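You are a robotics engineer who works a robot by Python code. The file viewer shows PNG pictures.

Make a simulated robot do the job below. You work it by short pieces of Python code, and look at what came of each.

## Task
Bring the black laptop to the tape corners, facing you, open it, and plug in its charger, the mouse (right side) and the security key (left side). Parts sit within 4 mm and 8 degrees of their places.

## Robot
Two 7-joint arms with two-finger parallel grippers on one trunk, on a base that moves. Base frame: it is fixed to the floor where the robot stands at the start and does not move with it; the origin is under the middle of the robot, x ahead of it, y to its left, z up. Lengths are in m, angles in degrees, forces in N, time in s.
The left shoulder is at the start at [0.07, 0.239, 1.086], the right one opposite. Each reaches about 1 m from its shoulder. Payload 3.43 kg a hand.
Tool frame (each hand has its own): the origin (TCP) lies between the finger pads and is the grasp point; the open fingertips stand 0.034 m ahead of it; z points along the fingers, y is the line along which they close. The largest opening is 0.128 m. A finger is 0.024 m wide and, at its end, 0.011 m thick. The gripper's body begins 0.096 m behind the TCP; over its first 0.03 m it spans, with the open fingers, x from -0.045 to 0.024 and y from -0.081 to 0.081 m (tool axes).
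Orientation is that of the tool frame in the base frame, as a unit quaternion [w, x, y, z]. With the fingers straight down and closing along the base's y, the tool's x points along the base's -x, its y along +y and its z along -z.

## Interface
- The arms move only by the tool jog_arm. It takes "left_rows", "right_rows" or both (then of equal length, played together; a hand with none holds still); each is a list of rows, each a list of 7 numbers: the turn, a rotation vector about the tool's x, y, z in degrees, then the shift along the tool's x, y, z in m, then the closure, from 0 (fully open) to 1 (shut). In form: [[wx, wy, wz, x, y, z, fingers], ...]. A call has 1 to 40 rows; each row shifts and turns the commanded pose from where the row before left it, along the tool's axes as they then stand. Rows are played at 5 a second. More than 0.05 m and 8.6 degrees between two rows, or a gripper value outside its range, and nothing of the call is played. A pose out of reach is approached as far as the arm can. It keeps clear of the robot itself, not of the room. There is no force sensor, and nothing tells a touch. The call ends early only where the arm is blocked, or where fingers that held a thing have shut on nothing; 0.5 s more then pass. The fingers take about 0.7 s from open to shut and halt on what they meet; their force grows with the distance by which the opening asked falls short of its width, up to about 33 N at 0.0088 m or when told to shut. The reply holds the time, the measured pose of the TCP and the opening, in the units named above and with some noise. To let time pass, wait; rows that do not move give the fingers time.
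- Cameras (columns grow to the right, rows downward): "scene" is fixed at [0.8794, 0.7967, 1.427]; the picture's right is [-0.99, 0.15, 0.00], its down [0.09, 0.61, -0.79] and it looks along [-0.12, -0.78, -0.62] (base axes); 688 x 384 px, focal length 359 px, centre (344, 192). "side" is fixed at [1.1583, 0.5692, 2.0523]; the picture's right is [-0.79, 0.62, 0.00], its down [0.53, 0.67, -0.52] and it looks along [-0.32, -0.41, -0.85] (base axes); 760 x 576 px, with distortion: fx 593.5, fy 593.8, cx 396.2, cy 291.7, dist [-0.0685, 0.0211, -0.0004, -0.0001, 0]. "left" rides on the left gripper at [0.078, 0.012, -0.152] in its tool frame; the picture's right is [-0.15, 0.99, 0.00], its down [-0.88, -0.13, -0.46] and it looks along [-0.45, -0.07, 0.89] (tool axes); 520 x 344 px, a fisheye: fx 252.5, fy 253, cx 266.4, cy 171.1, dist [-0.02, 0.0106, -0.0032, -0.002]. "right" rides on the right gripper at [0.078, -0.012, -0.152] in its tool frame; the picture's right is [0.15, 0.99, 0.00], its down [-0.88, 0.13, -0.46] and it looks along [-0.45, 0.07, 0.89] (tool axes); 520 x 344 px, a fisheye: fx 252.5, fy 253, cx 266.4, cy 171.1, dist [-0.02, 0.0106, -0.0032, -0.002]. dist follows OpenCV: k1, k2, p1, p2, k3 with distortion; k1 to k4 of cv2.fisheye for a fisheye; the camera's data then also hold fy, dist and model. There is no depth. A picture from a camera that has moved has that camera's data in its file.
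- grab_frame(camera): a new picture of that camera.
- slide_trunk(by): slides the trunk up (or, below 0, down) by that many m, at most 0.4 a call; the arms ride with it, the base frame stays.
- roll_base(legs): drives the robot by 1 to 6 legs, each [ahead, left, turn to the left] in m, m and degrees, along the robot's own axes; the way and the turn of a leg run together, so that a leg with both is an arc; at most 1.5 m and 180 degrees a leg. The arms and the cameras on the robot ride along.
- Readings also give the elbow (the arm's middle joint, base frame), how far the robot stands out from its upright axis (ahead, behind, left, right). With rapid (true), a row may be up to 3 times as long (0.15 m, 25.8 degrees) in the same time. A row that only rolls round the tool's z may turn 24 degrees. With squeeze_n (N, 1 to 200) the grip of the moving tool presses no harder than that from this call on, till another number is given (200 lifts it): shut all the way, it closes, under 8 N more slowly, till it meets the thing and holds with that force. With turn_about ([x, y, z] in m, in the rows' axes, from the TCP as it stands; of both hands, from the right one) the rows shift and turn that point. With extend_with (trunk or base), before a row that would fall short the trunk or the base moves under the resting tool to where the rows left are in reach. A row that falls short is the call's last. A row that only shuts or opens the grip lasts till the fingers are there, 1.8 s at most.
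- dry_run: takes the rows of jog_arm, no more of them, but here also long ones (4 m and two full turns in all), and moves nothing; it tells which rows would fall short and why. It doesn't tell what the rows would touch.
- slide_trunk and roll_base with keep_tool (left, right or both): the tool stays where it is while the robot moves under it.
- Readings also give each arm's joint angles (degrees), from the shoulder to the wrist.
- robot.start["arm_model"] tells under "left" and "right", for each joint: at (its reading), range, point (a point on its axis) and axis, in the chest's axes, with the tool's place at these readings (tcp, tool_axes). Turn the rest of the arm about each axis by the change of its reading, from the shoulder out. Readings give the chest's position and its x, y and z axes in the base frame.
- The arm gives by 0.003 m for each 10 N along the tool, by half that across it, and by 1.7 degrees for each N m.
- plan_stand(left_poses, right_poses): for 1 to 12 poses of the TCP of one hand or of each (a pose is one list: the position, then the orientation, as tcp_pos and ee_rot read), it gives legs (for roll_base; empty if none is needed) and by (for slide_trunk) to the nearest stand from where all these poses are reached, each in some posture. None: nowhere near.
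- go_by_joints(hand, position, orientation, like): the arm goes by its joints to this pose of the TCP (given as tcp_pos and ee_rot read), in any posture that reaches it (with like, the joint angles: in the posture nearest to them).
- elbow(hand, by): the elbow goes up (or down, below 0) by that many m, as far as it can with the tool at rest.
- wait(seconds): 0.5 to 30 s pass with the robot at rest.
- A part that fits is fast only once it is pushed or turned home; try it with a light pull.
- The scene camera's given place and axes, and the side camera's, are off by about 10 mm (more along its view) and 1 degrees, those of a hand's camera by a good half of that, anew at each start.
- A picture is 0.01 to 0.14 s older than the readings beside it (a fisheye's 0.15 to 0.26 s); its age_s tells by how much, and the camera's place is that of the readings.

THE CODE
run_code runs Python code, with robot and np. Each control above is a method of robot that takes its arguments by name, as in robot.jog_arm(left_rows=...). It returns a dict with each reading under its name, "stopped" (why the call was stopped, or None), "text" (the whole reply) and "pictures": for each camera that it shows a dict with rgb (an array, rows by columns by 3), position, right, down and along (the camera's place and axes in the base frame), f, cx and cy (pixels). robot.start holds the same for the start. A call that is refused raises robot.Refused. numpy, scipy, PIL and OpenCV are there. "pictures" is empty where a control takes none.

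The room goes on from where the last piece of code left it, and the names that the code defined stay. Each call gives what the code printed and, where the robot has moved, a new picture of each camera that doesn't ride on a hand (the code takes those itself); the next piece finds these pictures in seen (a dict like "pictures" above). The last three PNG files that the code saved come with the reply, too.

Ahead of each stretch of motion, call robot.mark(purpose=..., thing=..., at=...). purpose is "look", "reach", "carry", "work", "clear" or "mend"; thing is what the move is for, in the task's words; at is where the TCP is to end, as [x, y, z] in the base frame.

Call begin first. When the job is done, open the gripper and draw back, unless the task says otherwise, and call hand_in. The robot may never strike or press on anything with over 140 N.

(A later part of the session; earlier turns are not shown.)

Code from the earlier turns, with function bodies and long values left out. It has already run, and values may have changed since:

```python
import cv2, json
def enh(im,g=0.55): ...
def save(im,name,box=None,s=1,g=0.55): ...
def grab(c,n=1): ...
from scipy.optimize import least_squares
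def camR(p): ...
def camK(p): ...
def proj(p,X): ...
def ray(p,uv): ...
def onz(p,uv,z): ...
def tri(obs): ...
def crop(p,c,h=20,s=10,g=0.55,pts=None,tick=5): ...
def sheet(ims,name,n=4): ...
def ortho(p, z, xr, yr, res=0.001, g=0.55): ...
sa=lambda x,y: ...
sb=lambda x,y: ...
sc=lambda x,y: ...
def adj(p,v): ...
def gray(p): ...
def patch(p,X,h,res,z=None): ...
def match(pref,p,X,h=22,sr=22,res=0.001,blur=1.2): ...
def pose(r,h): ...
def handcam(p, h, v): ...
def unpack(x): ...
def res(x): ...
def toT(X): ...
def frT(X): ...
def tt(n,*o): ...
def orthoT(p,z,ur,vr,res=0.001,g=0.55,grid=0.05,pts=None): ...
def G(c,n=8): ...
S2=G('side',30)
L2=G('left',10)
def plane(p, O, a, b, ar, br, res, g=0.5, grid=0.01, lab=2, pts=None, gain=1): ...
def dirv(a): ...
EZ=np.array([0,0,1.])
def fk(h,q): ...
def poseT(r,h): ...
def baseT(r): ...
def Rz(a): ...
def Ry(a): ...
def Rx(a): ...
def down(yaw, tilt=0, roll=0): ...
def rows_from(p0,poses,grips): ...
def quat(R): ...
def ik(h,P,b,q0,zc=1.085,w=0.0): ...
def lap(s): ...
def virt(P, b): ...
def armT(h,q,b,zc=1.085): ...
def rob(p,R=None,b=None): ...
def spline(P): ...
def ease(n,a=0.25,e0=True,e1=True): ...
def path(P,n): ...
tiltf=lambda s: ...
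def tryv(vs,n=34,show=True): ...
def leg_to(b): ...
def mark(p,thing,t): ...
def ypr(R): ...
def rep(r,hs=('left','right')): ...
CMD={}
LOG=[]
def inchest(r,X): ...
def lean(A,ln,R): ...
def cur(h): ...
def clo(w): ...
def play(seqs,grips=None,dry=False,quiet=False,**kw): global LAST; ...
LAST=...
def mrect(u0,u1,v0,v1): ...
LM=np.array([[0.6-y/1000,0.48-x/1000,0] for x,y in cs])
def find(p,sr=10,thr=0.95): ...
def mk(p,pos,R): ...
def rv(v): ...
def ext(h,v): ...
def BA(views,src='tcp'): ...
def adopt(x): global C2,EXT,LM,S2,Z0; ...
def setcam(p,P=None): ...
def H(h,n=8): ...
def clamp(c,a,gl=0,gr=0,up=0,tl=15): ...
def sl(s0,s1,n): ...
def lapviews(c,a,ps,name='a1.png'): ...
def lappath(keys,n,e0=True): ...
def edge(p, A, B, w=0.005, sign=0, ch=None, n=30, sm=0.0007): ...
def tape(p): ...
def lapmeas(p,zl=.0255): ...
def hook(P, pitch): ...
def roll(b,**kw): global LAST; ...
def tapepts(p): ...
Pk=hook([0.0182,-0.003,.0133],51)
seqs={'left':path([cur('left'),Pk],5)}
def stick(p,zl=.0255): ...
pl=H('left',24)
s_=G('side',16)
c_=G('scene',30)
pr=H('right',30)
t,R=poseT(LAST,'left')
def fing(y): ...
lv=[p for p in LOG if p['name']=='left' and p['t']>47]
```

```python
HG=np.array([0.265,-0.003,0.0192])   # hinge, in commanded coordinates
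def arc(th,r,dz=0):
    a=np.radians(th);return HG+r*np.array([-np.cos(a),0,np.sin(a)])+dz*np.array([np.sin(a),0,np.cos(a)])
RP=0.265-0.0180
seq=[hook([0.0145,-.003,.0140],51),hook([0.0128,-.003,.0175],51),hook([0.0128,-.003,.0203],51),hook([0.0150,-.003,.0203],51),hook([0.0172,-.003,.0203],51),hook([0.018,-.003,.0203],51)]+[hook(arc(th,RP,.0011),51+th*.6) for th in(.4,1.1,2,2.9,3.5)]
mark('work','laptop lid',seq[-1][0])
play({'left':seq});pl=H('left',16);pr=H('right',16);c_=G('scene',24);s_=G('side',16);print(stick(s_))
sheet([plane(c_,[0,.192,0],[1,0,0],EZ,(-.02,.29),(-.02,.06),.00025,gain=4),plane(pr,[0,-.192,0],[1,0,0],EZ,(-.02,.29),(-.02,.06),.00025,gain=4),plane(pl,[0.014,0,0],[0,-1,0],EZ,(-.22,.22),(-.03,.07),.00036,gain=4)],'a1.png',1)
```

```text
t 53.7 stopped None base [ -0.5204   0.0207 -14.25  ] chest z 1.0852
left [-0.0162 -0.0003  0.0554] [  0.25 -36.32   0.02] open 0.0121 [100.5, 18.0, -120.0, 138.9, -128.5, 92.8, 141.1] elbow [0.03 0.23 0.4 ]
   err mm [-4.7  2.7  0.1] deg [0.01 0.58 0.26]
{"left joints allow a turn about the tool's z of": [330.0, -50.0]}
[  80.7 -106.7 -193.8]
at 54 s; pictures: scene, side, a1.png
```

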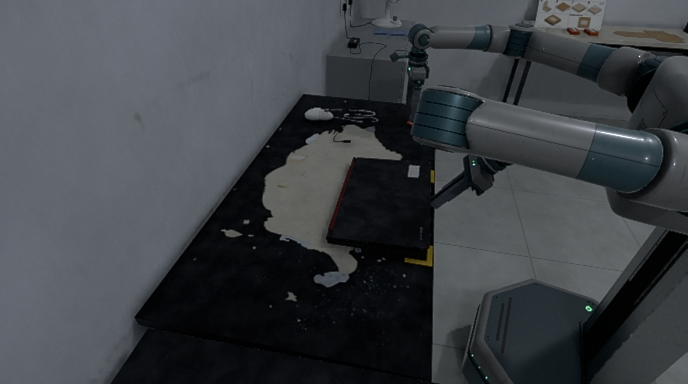

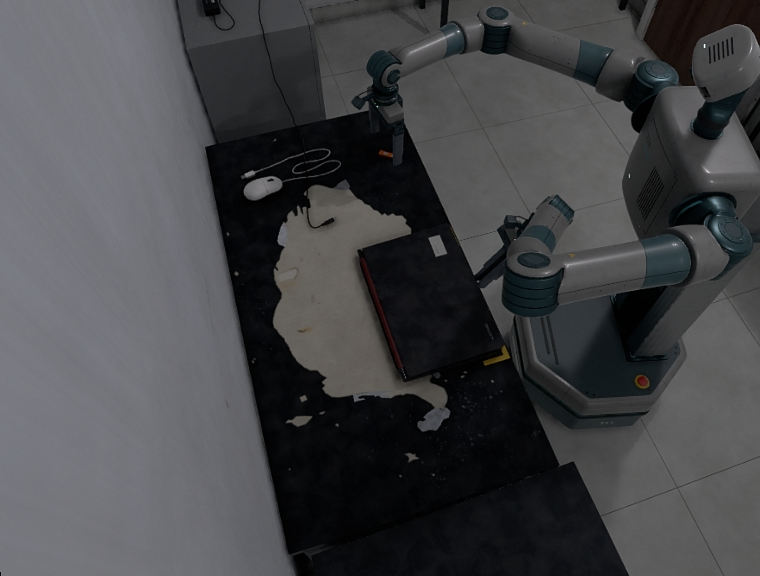

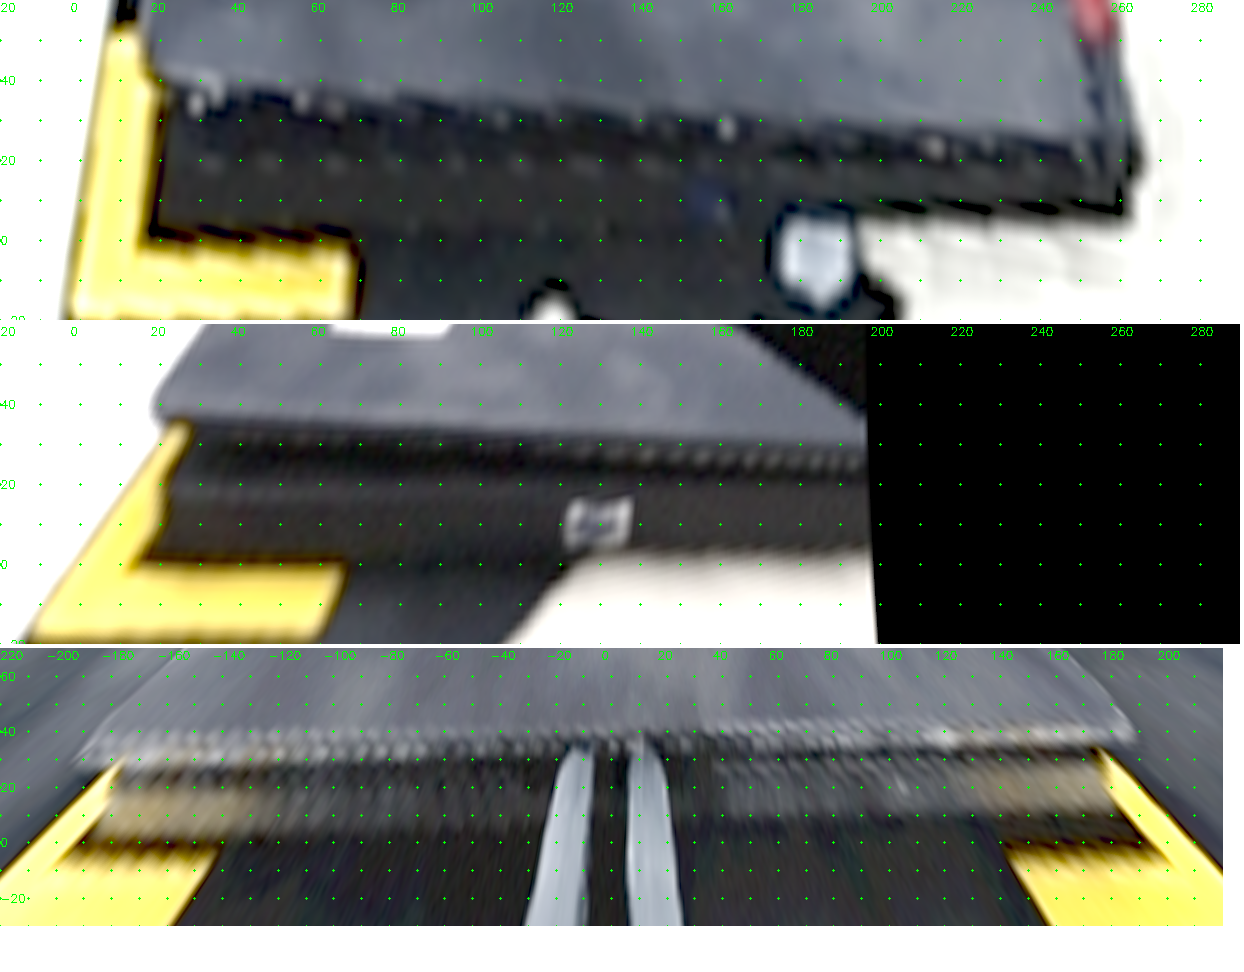

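```python
pit=lambda th:np.interp(th,[3.5,28,115],[53.1,58,66])
s1=[hook(arc(th,RP,.0011),pit(th)) for th in 3.5+(28-3.5)*ease(8)]
mark('work','laptop lid',s1[-1][0])
s2=[hook(arc(28,r_,d_),pit(28)) for r_,d_ in((.2515,-.001),(.2525,-.006),(.249,-.010),(.244,-.010))]+[hook(arc(th,.243,-.010*np.clip((60-th)/32,0,1)),pit(th)) for th in 28+(88-28)*ease(14)]
s3=[hook(arc(th,.243,0),pit(th)) for th in 88+(114-88)*ease(7)]
if play({'left':s1+s2+s3},dry=True):
    play({'left':s1});pl=H('left',8);c_=G('scene',16)
    sheet([plane(c_,[0,.192,0],[1,0,0],EZ,(-.02,.40),(-.02,.2),.0004,gain=3,grid=.02),crop(pl,(270,140),(100,55),5,g=.4,tick=10)],'a1.png',1)
```

```text
33 rows, max 0.8 0.026 every row is in reach
t 55.9 stopped None base [ -0.5204   0.0207 -14.25  ] chest z 1.085
left [ 0.0141 -0.0007  0.1602] [  0.5  -31.51   0.43] open 0.0123 [113.2, 25.0, -110.9, 134.6, -109.1, 85.6, 125.5] elbow [0.01 0.29 0.48]
   err mm [-5.1  2.3  1.6] deg [0.36 0.49 0.73]
{"left joints allow a turn about the tool's z of": [310.0, -50.0]}
at 56 s; pictures: scene, side, a1.png
```

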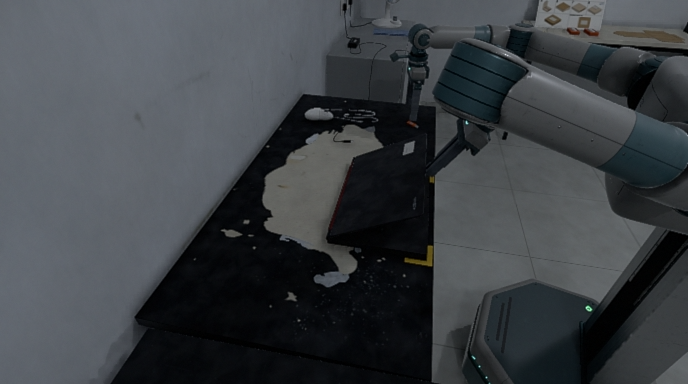

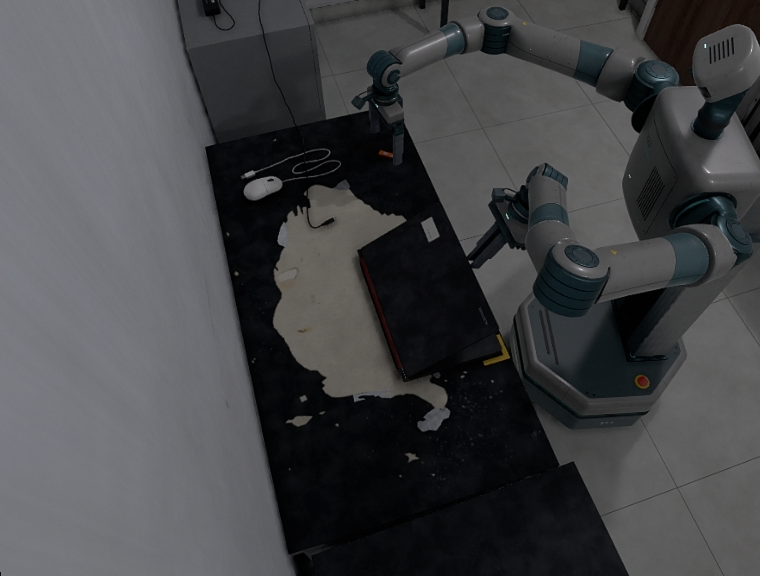

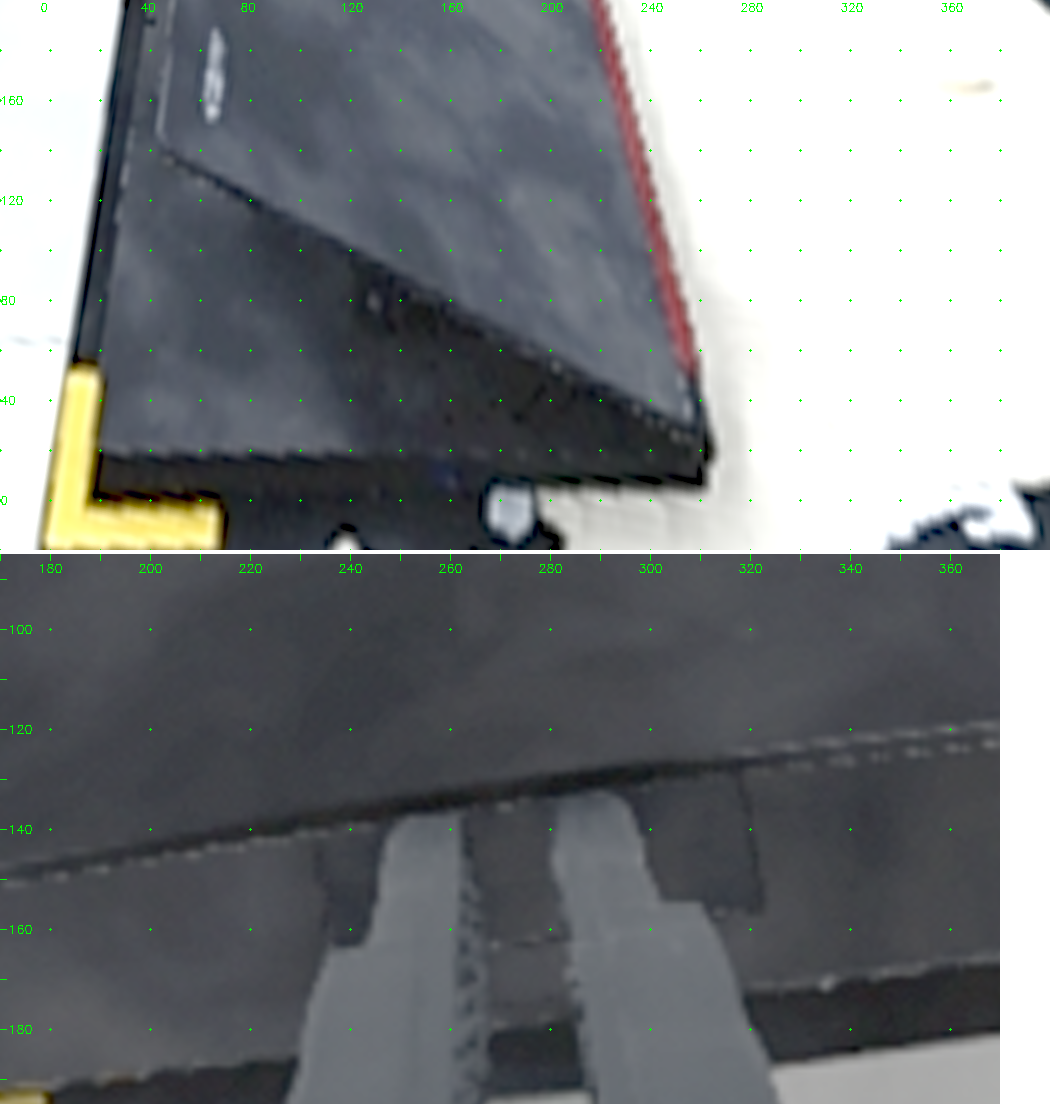

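```python
mark('work','laptop lid',s2[-1][0])
play({'left':s2});pl=H('left',8);c_=G('scene',16)
sheet([plane(c_,[0,.192,0],[1,0,0],EZ,(-.02,.40),(-.02,.3),.0005,gain=3,grid=.02),crop(pl,(270,160),(100,70),4,g=.4,tick=10)],'a1.png',2)
```

```text
t 59.9 stopped None base [ -0.5204   0.0207 -14.25  ] chest z 1.0849
left [ 0.2285 -0.0007  0.2902] [  0.42 -26.59   0.31] open 0.0122 [117.0, 28.1, -105.9, 91.5, -92.5, 80.6, 77.1] elbow [-0.01  0.31  0.51]
   err mm [-2.2  2.3  3.1] deg [ 0.28 -0.1   0.56]
{"left joints allow a turn about the tool's z of": [240.0, -90.0]}
at 60 s; pictures: scene, side, a1.png
```

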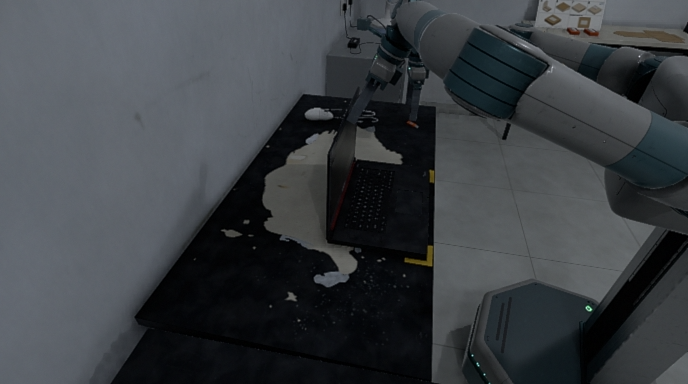

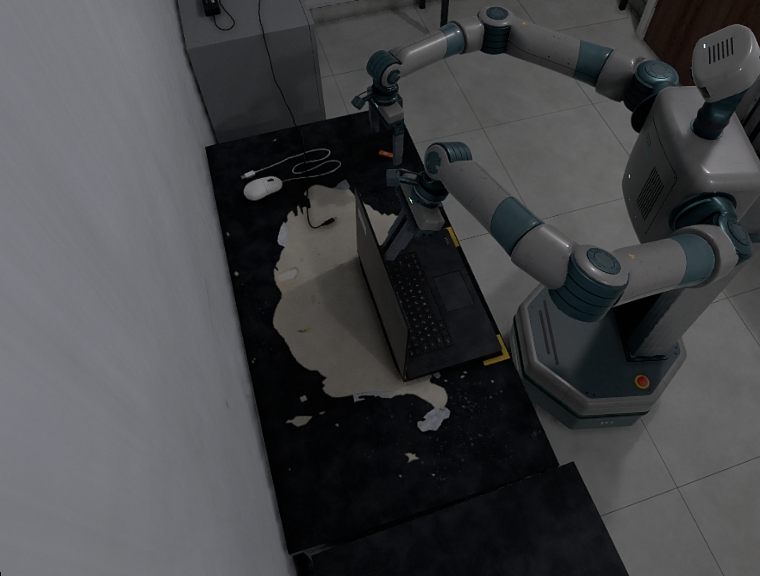

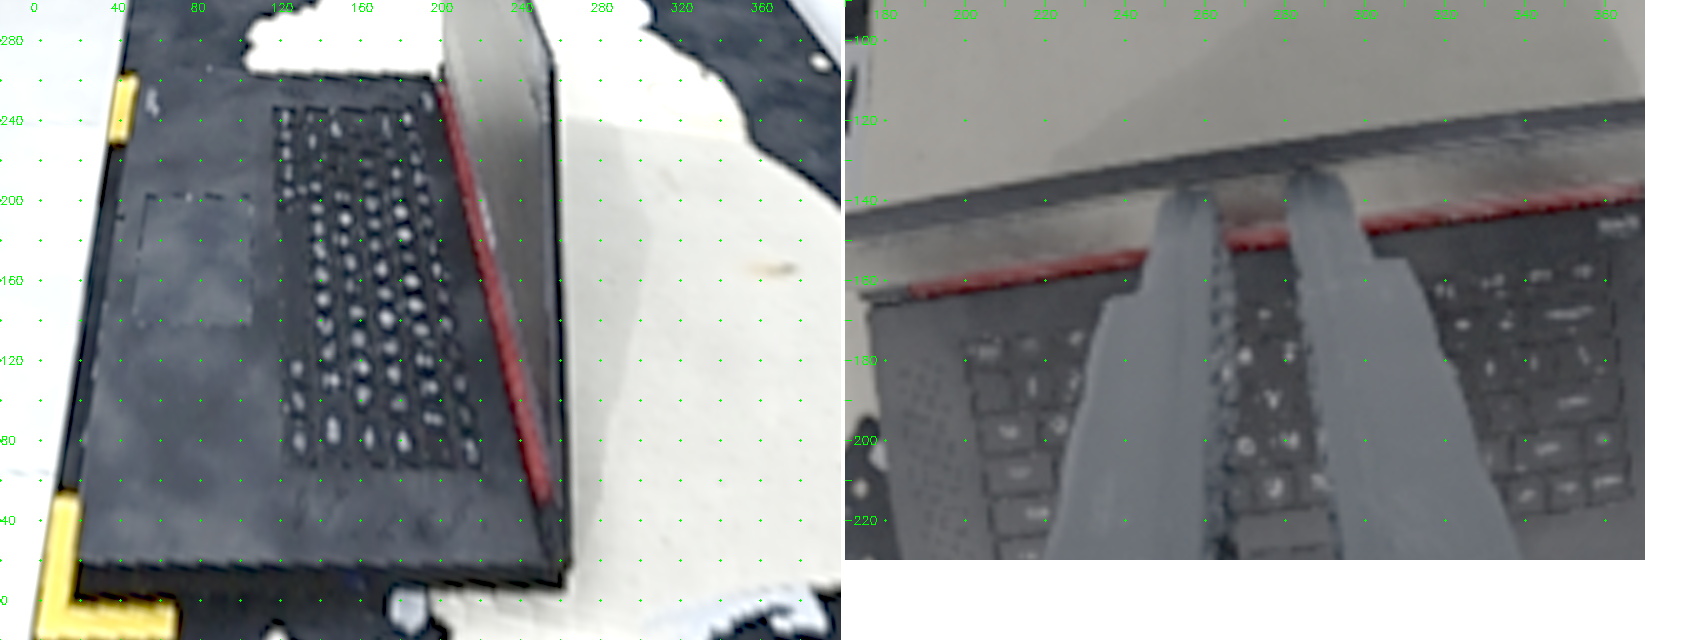

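```python
mark('work','laptop lid',s3[-1][0])
play({'left':s3})
bn=baseT(LAST)
Ppark=rob([0.33,0.38,0.22],down(0),bn)
sq=path([cur('left'),(cur('left')[0]+[-.07,.015,.02],cur('left')[1]),Ppark],17)
mark('clear','laptop lid',Ppark[0])
if play({'left':sq},dry=True):
    play({'left':sq});pl=H('left',8);c_=G('scene',24);s_=G('side',24);pr=H('right',16)
    sheet([plane(c_,[0,.192,0],[1,0,0],EZ,(-.02,.40),(-.02,.3),.0005,gain=3,grid=.02),orthoT(s_,.0195,(-.02,.34),(-.24,.24),.00055,g=.4,grid=.02)],'a1.png',2)
```

```text
t 61.7 stopped None base [ -0.5204   0.0207 -14.25  ] chest z 1.0849
left [0.3373 0.0002 0.2705] [  0.52 -24.23   0.23] open 0.0122 [109.9, 21.2, -104.7, 64.1, -90.7, 78.2, 57.4] elbow [0.02 0.26 0.47]
   err mm [-1.7  3.2  3.2] deg [ 0.21 -0.13  0.62]
{"left joints allow a turn about the tool's z of": [220.0, -110.0]}
17 rows, max 3.9 0.047 every row is in reach
t 66.5 stopped None base [ -0.5204   0.0207 -14.25  ] chest z 1.0845
left [-0.1109  0.3093  0.2229] [-13.94   0.    -0.  ] open 0.0119 [129.3, 82.5, -103.8, 143.9, -66.7, 100.6, 63.3] elbow [-0.22  0.62  0.38]
   err mm [-3.9  1.5  2.9] deg [0.   0.   0.31]
{"left joints allow a turn about the tool's z of": [230.0, -110.0]}
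at 67 s; pictures: scene, side, a1.png
```

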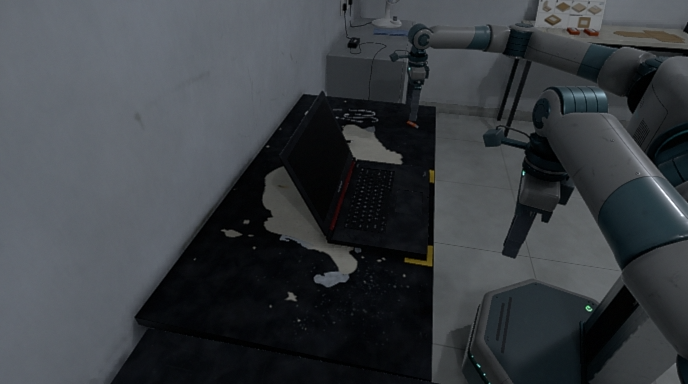

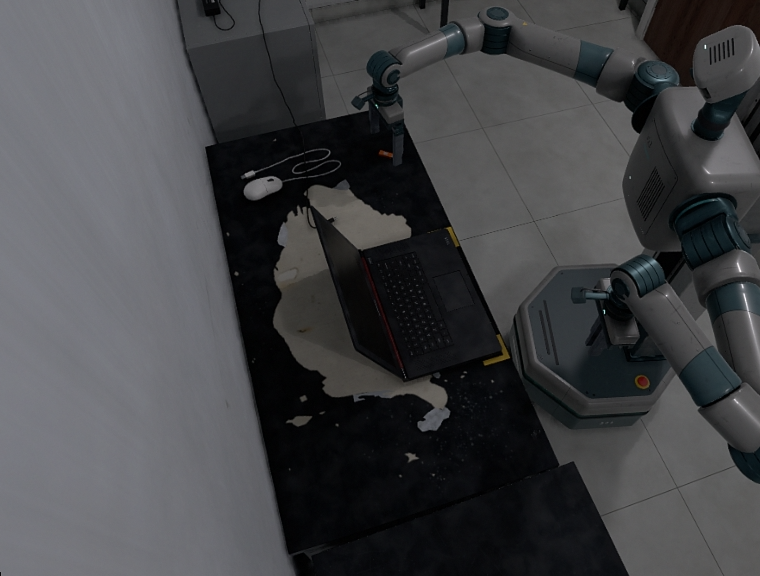

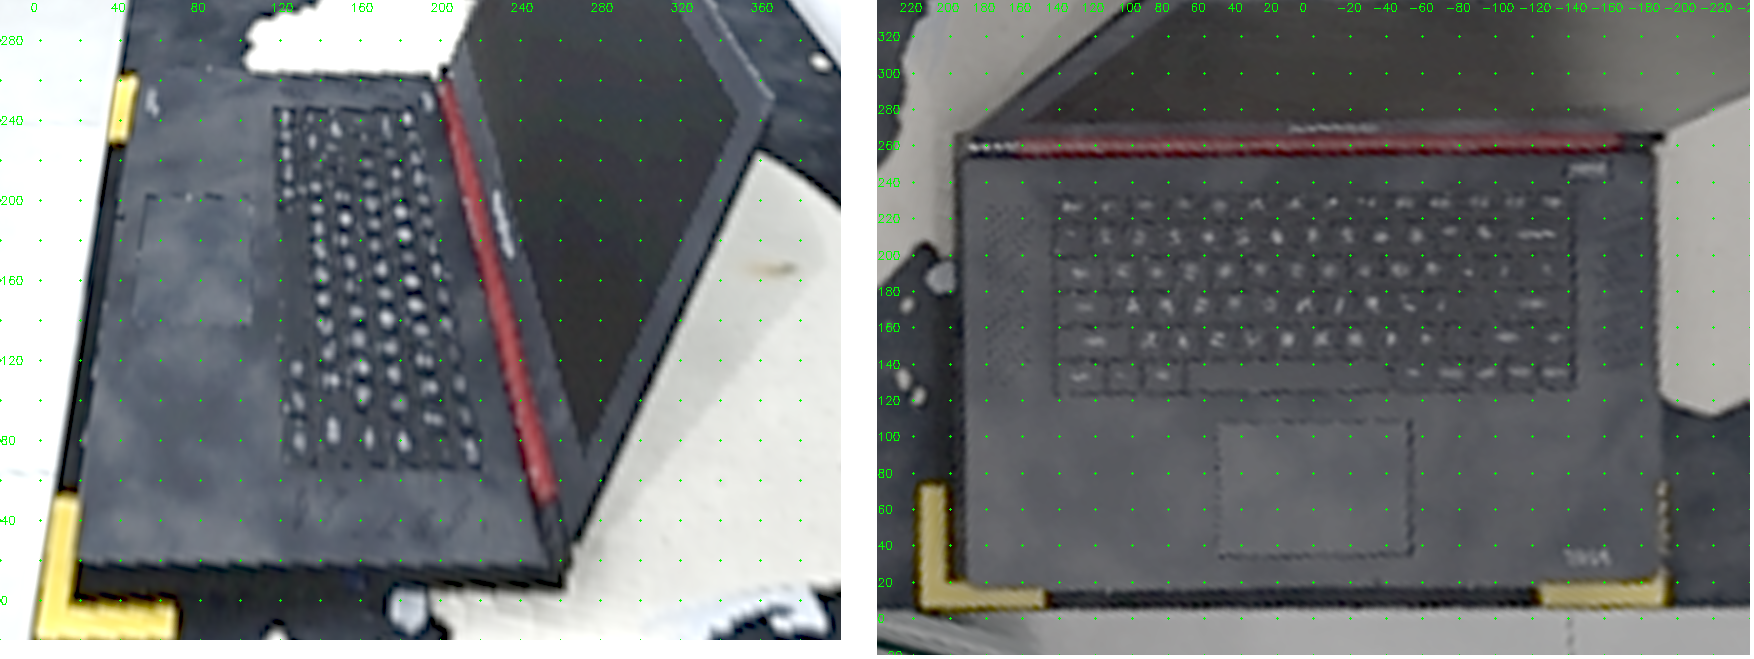

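```python
S_open=s_;C_open=c_
mark('reach','charger plug',[0.316,-0.322,0.035])
roll([-0.305,-0.36,0],keep_tool='right')
rv_=[p for p in LOG if p['name']=='right']
print([(i,p['t']) for i,p in enumerate(rv_)])
pc=[p for p in rv_ if abs(p['t']-43.1)<.2][0];pm=[p for p in rv_ if abs(p['t']-11.3)<.2][0];pm2=[p for p in rv_ if abs(p['t']-17.9)<.2][0];pk=[p for p in rv_ if abs(p['t']-45.3)<.2][0]
sheet([orthoT(p,.0045,(.28,.36),(-.36,-.28),.0002,grid=.01) for p in(pc,pm,S2)]+[orthoT(pk,.006,(.05,.13),(-.55,-.47),.0002,grid=.01)]+[orthoT(p,.006,(.46,.54),(-.59,-.51),.0002,grid=.01,g=.8) for p in(pm,pm2,S2)]+[orthoT(S2,.006,(.05,.13),(-.55,-.47),.0002,grid=.01)],'a1.png',4)
```

```text
t 75.8 stopped None base [-0.3015 -0.3601  0.05  ] chest z 1.0853
left [0.0202 0.023  0.2217] [ 0.55  0.   -0.  ] open 0.0119 [129.2, 82.4, -103.9, 143.7, -66.8, 100.5, 63.2] elbow [-0.16  0.3   0.39]
   err mm [-8.   2.8  1.7] deg [0.  0.  0.5]
right [ 0.106  -0.4682  0.1101] [10.49  0.08 -0.35] open 0.1281 [89.0, 33.0, -86.5, 135.6, 91.5, -93.0, -87.7] elbow [ 0.15 -0.8   0.33]
   err mm [3.5 8.7 0.1] deg [-0.36  0.02  0.29]
[(0, 6.2), (1, 11.3), (2, 17.9), (3, 0), (4, 22.5), (5, 25.0), (6, 30.1), (7, 34.6), (8, 36.9), (9, 38.3), (10, 43.1), (11, 45.3), (12, 51.0), (13, 53.7), (14, 66.5)]
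at 76 s; pictures: scene, side, a1.png
```

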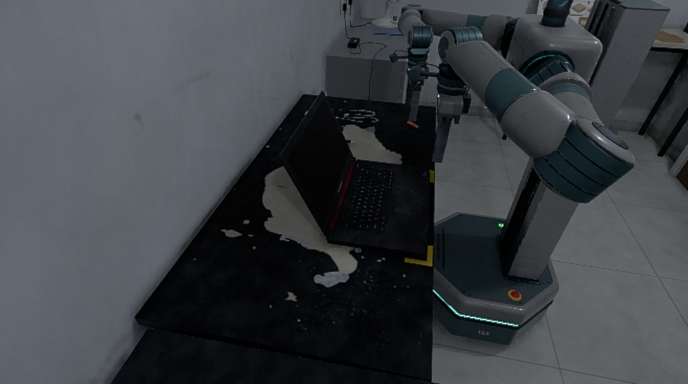

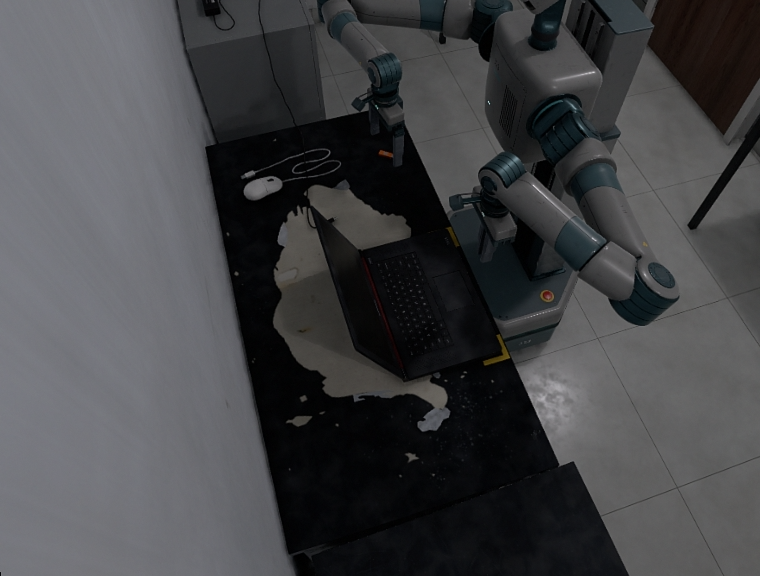

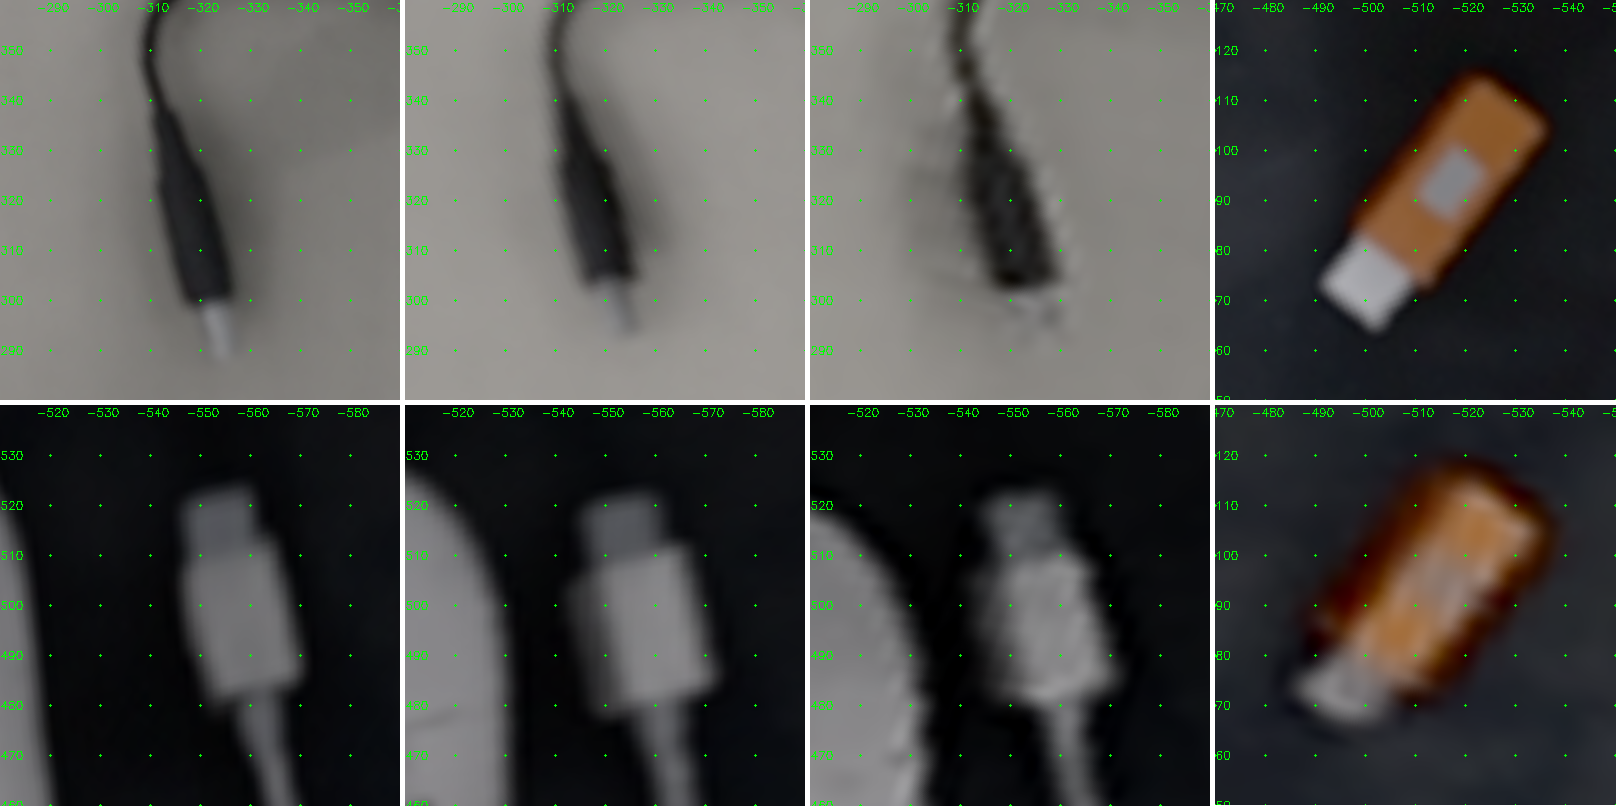

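```python
CMD.clear()
def gp(front,ang,tilt,clear,up=0.0,back=0.0025):
    # grip pose for a plug lying on the table: body front at 'front', pointing to ang
    R=down(ang+180,tilt);P=np.r_[np.array(front[:2])-dirv(ang)[:2]*back,0]
    t=P-R@[-.012,0,.034];t[2]=Z0+clear+up-(R@[.012,0,.034])[2];return t,R
LMX=[(X,S2) for X in LM]
def visible(p,X,m=0.012):
    # not hidden by own fingers / body
    t,R=p.get('true',p['pose']);et=EXT[p['name']][0];x=R.T@(X-t);d=x-et
    s=(-.096-et[2])/d[2]
    if et[0]+s*d[0]<0.024+m*s: return False
    for s in np.linspace(.3,1,30):
        q=et+s*d
        if q[2]<.036 and abs(q[0])<.012+m*s and p['open']/2-m*s<abs(q[1])<p['open']/2+.018+m*s: return False
    return True
def locate(p,lms=None,thr=0.93,srot=0.15,show=True,h=12):
    lms=LMX if lms is None else lms;setcam(p);p.pop('true',None)
    for it in range(2):
        O=[]
        for X,ref in lms:
            if ref is p: continue
            Xb=frT(X);uv=proj(p,Xb)[0];d=p['position']-Xb
            if not(16<uv[0]<504 and 16<uv[1]<330) or np.hypot(uv[0]-266,uv[1]-171)>250 or d[2]/np.linalg.norm(d)<0.45 or -d@p['along']<0 or not visible(p,X): continue
            m,s=match(ref,p,Xb,h=h,sr=8 if it==0 else 3,blur=1.3 if ref is S2 else .9)
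            if s>thr: O.append((Xb,m,0.6 if ref is S2 else 0.3))
        if len(O)<3: print('too few',len(O));return None
        Xs=np.array([o[0] for o in O]);U=np.array([o[1] for o in O]);W=np.array([o[2] for o in O])[:,None]
        PF=lambda e:(p['pose'][0]+e[:3],rv(e[3:])@p['pose'][1])
        f=lambda e:np.r_[((proj(setcam(dict(p),PF(e)),Xs)-U)/W).ravel(),e/np.array([.003]*3+[srot]*3)]
        s=least_squares(f,np.zeros(6),loss='cauchy',f_scale=1.5,x_scale=[.001]*3+[.1]*3)
        p['true']=PF(s.x);setcam(p,p['true'])
    sd=np.sqrt(np.diag(np.linalg.inv(s.jac.T@s.jac)))
    if show: print('loc',p['name'],p['t'],len(O),'d mm',(s.x[:3]*1000).round(2),'deg',s.x[3:].round(2),'sd',(sd[:3]*1000).round(2),'med',np.median(np.abs(s.fun[:-6])).round(2))
    return p['true']
def addlm(p,ur,vr,n=60,excl=()):
    o=cv2.cvtColor(orthoT(p,Z0,ur,vr,0.001,grid=10),cv2.COLOR_RGB2GRAY);m=np.zeros(o.shape,np.uint8)
    for i in range(0,o.shape[0],5):
        for j in range(0,o.shape[1],5):
            X=np.array([ur[1]-(i+2)/1000,vr[1]-(j+2)/1000,Z0]);uv=proj(p,frT(X))[0];d=toT(p['position'])-X
            if not(18<uv[1]<330) or np.hypot(uv[0]-266,uv[1]-171)>245 or d[2]/np.linalg.norm(d)<.55: continue
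            if any(a<X[0]<b and c<X[1]<e for a,b,c,e in excl) or not visible(p,X,.014): continue
            m[i:i+5,j:j+5]=255
    cs=cv2.goodFeaturesToTrack(cv2.GaussianBlur(o,(0,0),1.),n,0.003,12,mask=m,blockSize=7)[:,0]
    for x,y in cs: LMX.append((np.array([ur[1]-y/1000,vr[1]-x/1000,Z0]),p))
    print('added',len(cs))
EXC=[(.21,.56,-.63,-.475),(.39,.56,-.6,-.43),(.275,.385,-.345,-.29),(.33,.385,-.48,-.3),(.04,.135,-.56,-.47),(.29,.35,-.72,-.6)]
locate(pc);addlm(pc,(.1,.55),(-.48,-.215),50,EXC)
locate(pk);addlm(pk,(.014,.25),(-.68,-.215),60,EXC)
locate(pm);locate(pm2);addlm(pm2,(.38,.592),(-.70,-.1),40,EXC)
TILT=10
Pg=gp([.301,-.3215],192.5,TILT,.001,up=.025)
seqs={'right':path([cur('right'),Pg],11)};gr={'right':list(np.linspace(0,clo(.034),9))}
mark('reach','charger plug',Pg[0])
if play(seqs,gr,dry=True):
    play(seqs,gr);pr=H('right',16);locate(pr)
    sheet([orthoT(pr,.0042,(.28,.36),(-.36,-.28),.00012,grid=.005),orthoT(pc,.0042,(.28,.36),(-.36,-.28),.00012,grid=.005)],'a1.png');save(pr['rgb'],'h.png',s=2)
```

```text
loc right 43.1 9 d mm [ 1.48  0.16 -1.03] deg [-0.02 -0.03 -0.08] sd [0.5  0.41 0.65] med 0.16
added 31
loc right 45.3 13 d mm [0.31 2.09 0.19] deg [ 0.02  0.01 -0.08] sd [0.53 0.62 1.19] med 0.22
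added 60
loc right 11.3 31 d mm [ 0.02  1.61 -0.47] deg [-0.08  0.04 -0.11] sd [0.43 0.34 0.46] med 0.23
loc right 17.9 22 d mm [-0.15  0.27 -0.5 ] deg [ 0.04 -0.01  0.1 ] sd [0.46 0.48 0.49] med 0.2
added 36
11 rows, max 1.2 0.032 every row is in reach
t 79.4 stopped None base [-0.3015 -0.36    0.05  ] chest z 1.0845
right [ 0.3205 -0.3215  0.0618] [12.17  9.87 -0.24] open 0.0342 [85.6, 6.1, -89.0, 73.1, 93.5, -94.9, -124.9] elbow [ 0.2  -0.61  0.3 ]
   err mm [-0.2 -4.4  0.8] deg [-0.2  -0.17 -0.29]
{"right joints allow a turn about the tool's z of": [300.0, -40.0]}
loc right 79.4 23 d mm [ 1.75  1.37 -0.81] deg [ 0.04 -0.04 -0.02] sd [0.19 0.23 0.36] med 0.38
at 79 s; pictures: scene, side, a1.png, h.png
```

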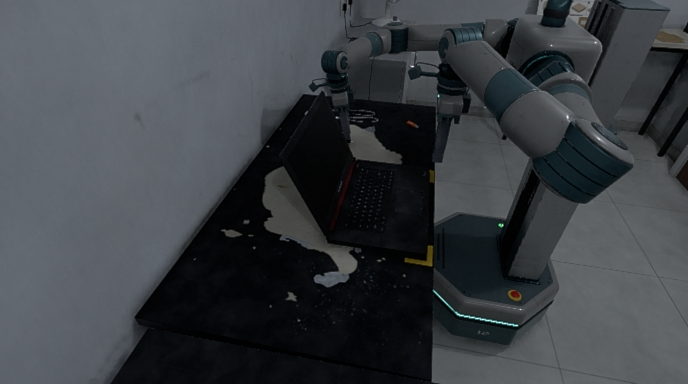

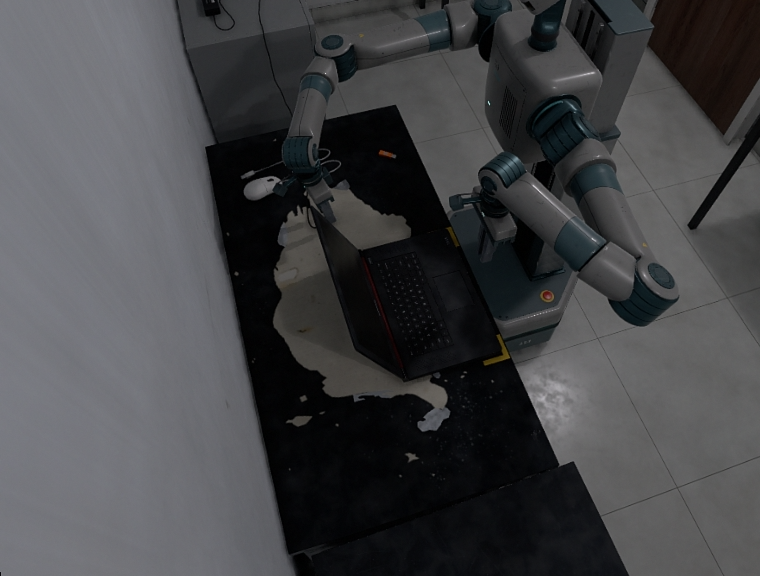

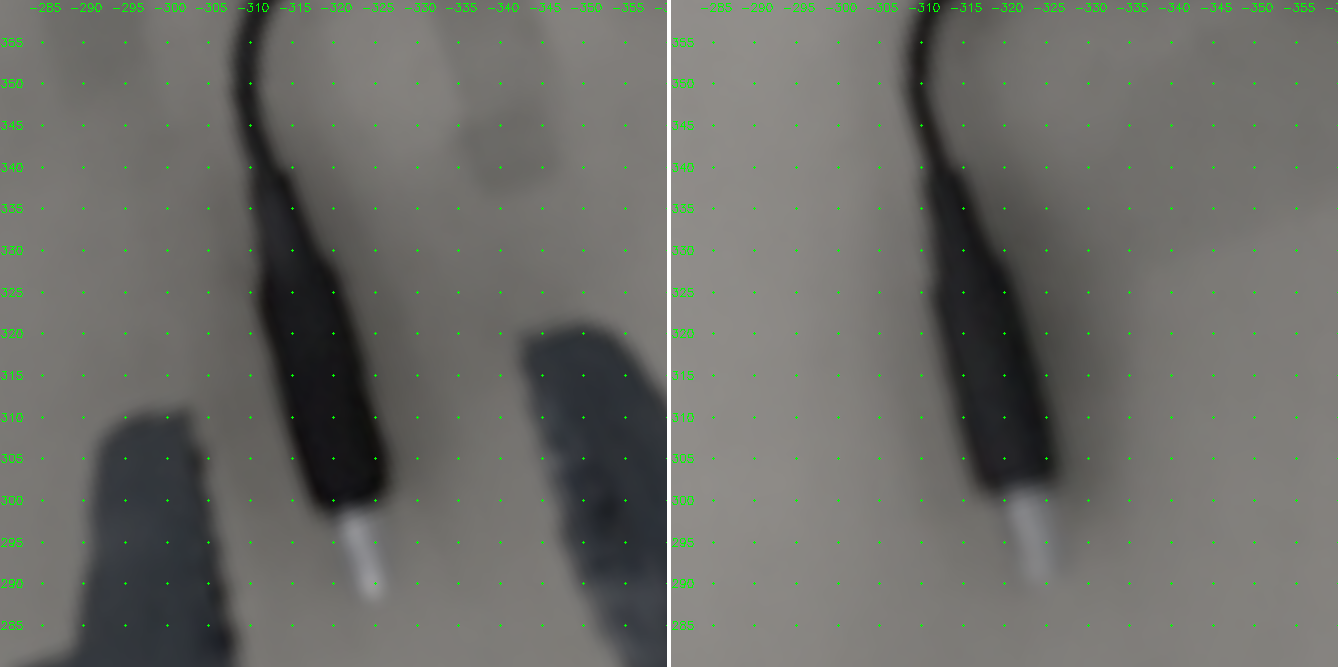

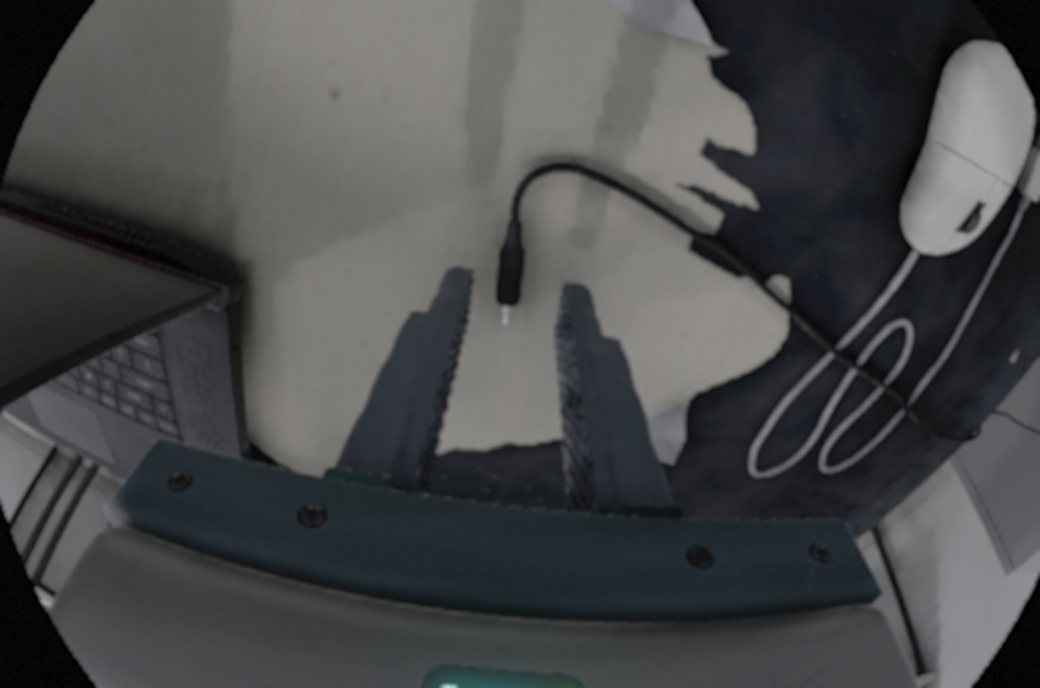

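```python
CMD['right']=pr['true']
Pg=gp([.3025,-.3213],193,TILT,.0008,back=.0025)
mark('reach','charger plug',Pg[0])
play({'right':path([cur('right'),Pg],5)},{'right':list(np.linspace(clo(.032),clo(.02),5))});pr=H('right',16);locate(pr)
print('true-target',(pr['true'][0]-Pg[0])*1000,ypr(pr['true'][1]))
sheet([crop(pr,(258,150),(45,45),10,g=.5)],'a1.png');pr_b=pr
```

```text
t 80.8 stopped None base [-0.3015 -0.36    0.05  ] chest z 1.0846
right [ 0.3206 -0.317   0.0365] [13.22 10.23 -0.05] open 0.0201 [83.6, 5.4, -89.6, 71.8, 92.0, -93.7, -126.6] elbow [ 0.2  -0.61  0.29]
   err mm [-1.6 -0.3  0.7] deg [-0.1   0.21  0.23]
{"right joints allow a turn about the tool's z of": [300.0, -40.0]}
loc right 80.8 20 d mm [ 1.67 -0.1   0.05] deg [ 0.06  0.03 -0.08] sd [0.16 0.23 0.39] med 0.32
true-target [ 0.1114 -0.3658  0.7888] [13.15 10.24  0.01]
at 81 s; pictures: scene, side, a1.png
```

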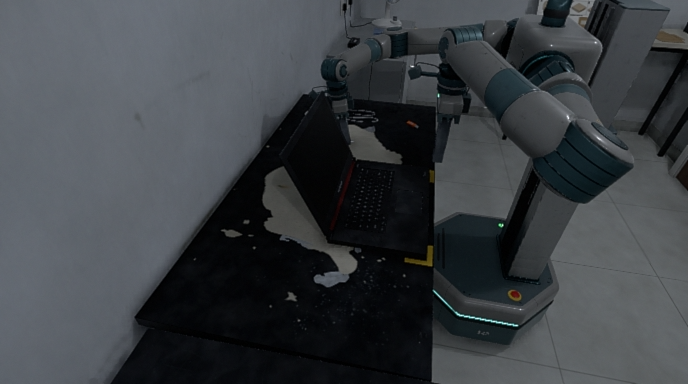

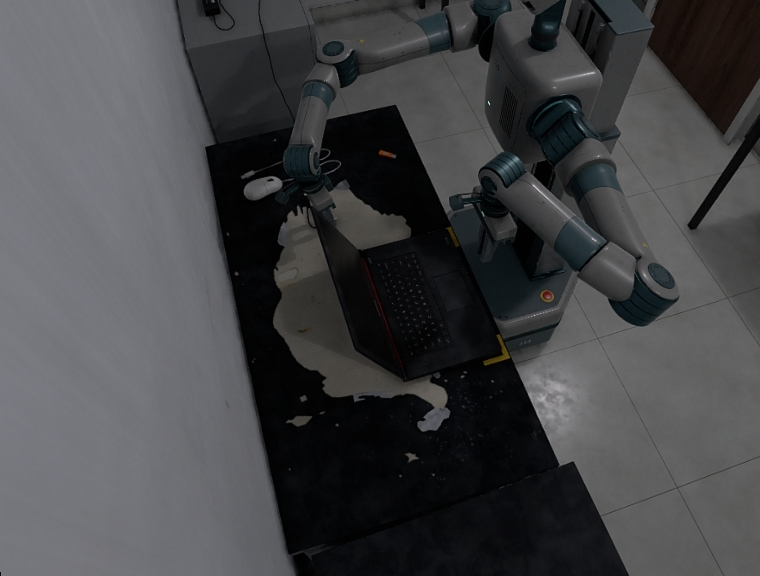

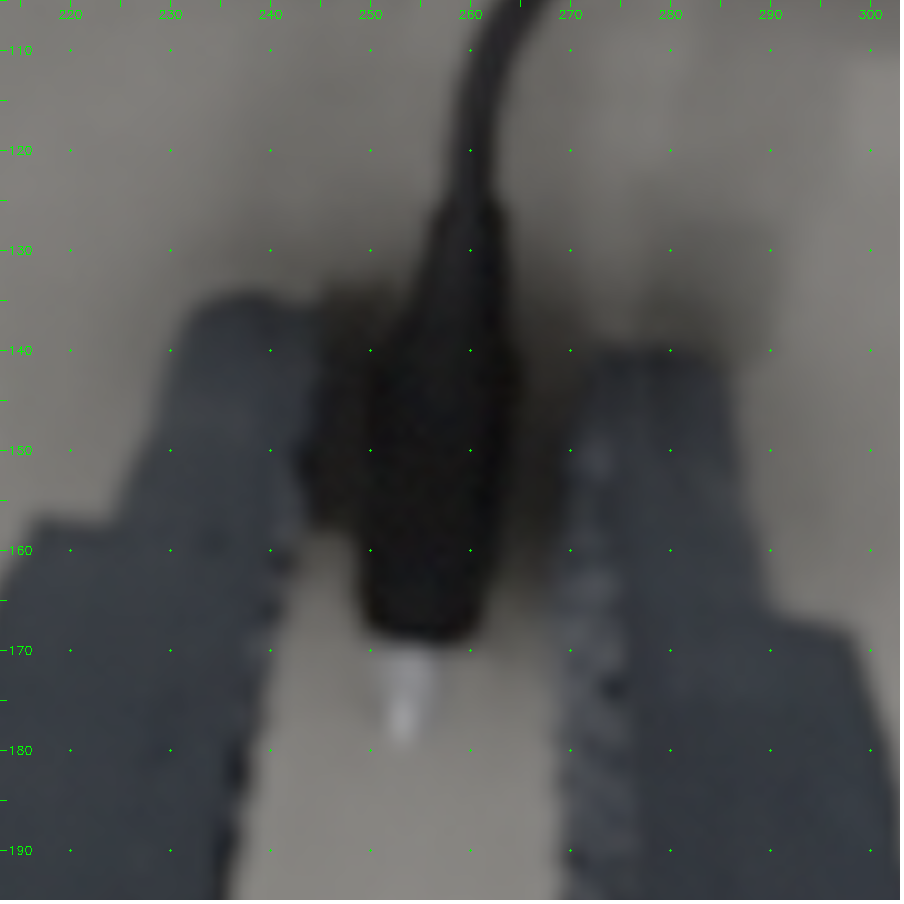

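```python
play({'right':[cur('right')]},{'right':1.0});pr=H('right',16);locate(pr);pr_g=pr
tg,Rg=pr['true']
tipT=np.array([.3025,-.3213,Z0+.0052])+dirv(193)*0.0115
tip_tool=Rg.T@(tipT-tg);print('tip in tool',tip_tool,proj(pr,frT(tipT)));tip_tool[1]=0
def ins(tip,ang,tilt,tt):
    R=down(ang+180,tilt);return np.array(tip)-R@tt,R
ANG=90.3
PORTC=np.array([.225,-.1905,.0105])
CMD['right']=pr['true']
Pp=ins(PORTC-dirv(ANG)*.016+EZ*.001,ANG,TILT,tip_tool)
p0=cur('right')
sq=path([p0,(p0[0]+[-.004,0,.014],down(8,TILT)),(np.array([.262,-.297,.058]),down(-48,TILT)),Pp],18)
mark('carry','charger plug',Pp[0])
if LAST['right_opening']>0.005 and play({'right':sq+[ins(PORTC+dirv(ANG)*.012,ANG,TILT,tip_tool)]},dry=True):
    play({'right':sq});pr=H('right',24);locate(pr)
    sheet([crop(pr_g,(258,165),(45,45),9,g=.5),crop(pr,(258,175),(45,45),9,g=.4)],'a1.png');save(pr['rgb'],'h.png',s=2.3,g=.45)
```

```text
t 81.3 stopped None base [-0.3015 -0.36    0.05  ] chest z 1.0845
right [ 0.3208 -0.3169  0.0365] [13.21 10.22 -0.17] open 0.0133 [83.6, 5.3, -89.6, 71.7, 92.0, -93.7, -126.6] elbow [ 0.19 -0.6   0.29]
   err mm [-1.4 -0.2  0.7] deg [-0.21  0.18  0.24]
{"right joints allow a turn about the tool's z of": [300.0, -40.0]}
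loc right 81.3 19 d mm [ 1.54 -0.26  0.19] deg [ 0.09  0.04 -0.03] sd [0.18 0.29 0.56] med 0.42
tip in tool [-0.0256 -0.0006  0.0372] [[252.6314 176.2991]]
19 rows, max 8.0 0.028 every row is in reach
t 85.5 stopped None base [-0.3015 -0.36    0.05  ] chest z 1.0846
right [ 0.2248 -0.2391  0.044 ] [-89.4   10.23  -0.37] open 0.0133 [81.7, 7.1, -88.7, 97.6, 82.0, -81.0, -0.1] elbow [ 0.19 -0.62  0.28]
   err mm [-0.4 -0.9  0.3] deg [0.23 0.37 0.36]
{"right joints allow a turn about the tool's z of": [180.0, -170.0]}
loc right 85.5 38 d mm [ 0.27 -0.79 -0.72] deg [ 0.74  0.05 -0.16] sd [0.17 0.16 0.2 ] med 0.52
at 85 s; pictures: scene, side, a1.png, h.png
```

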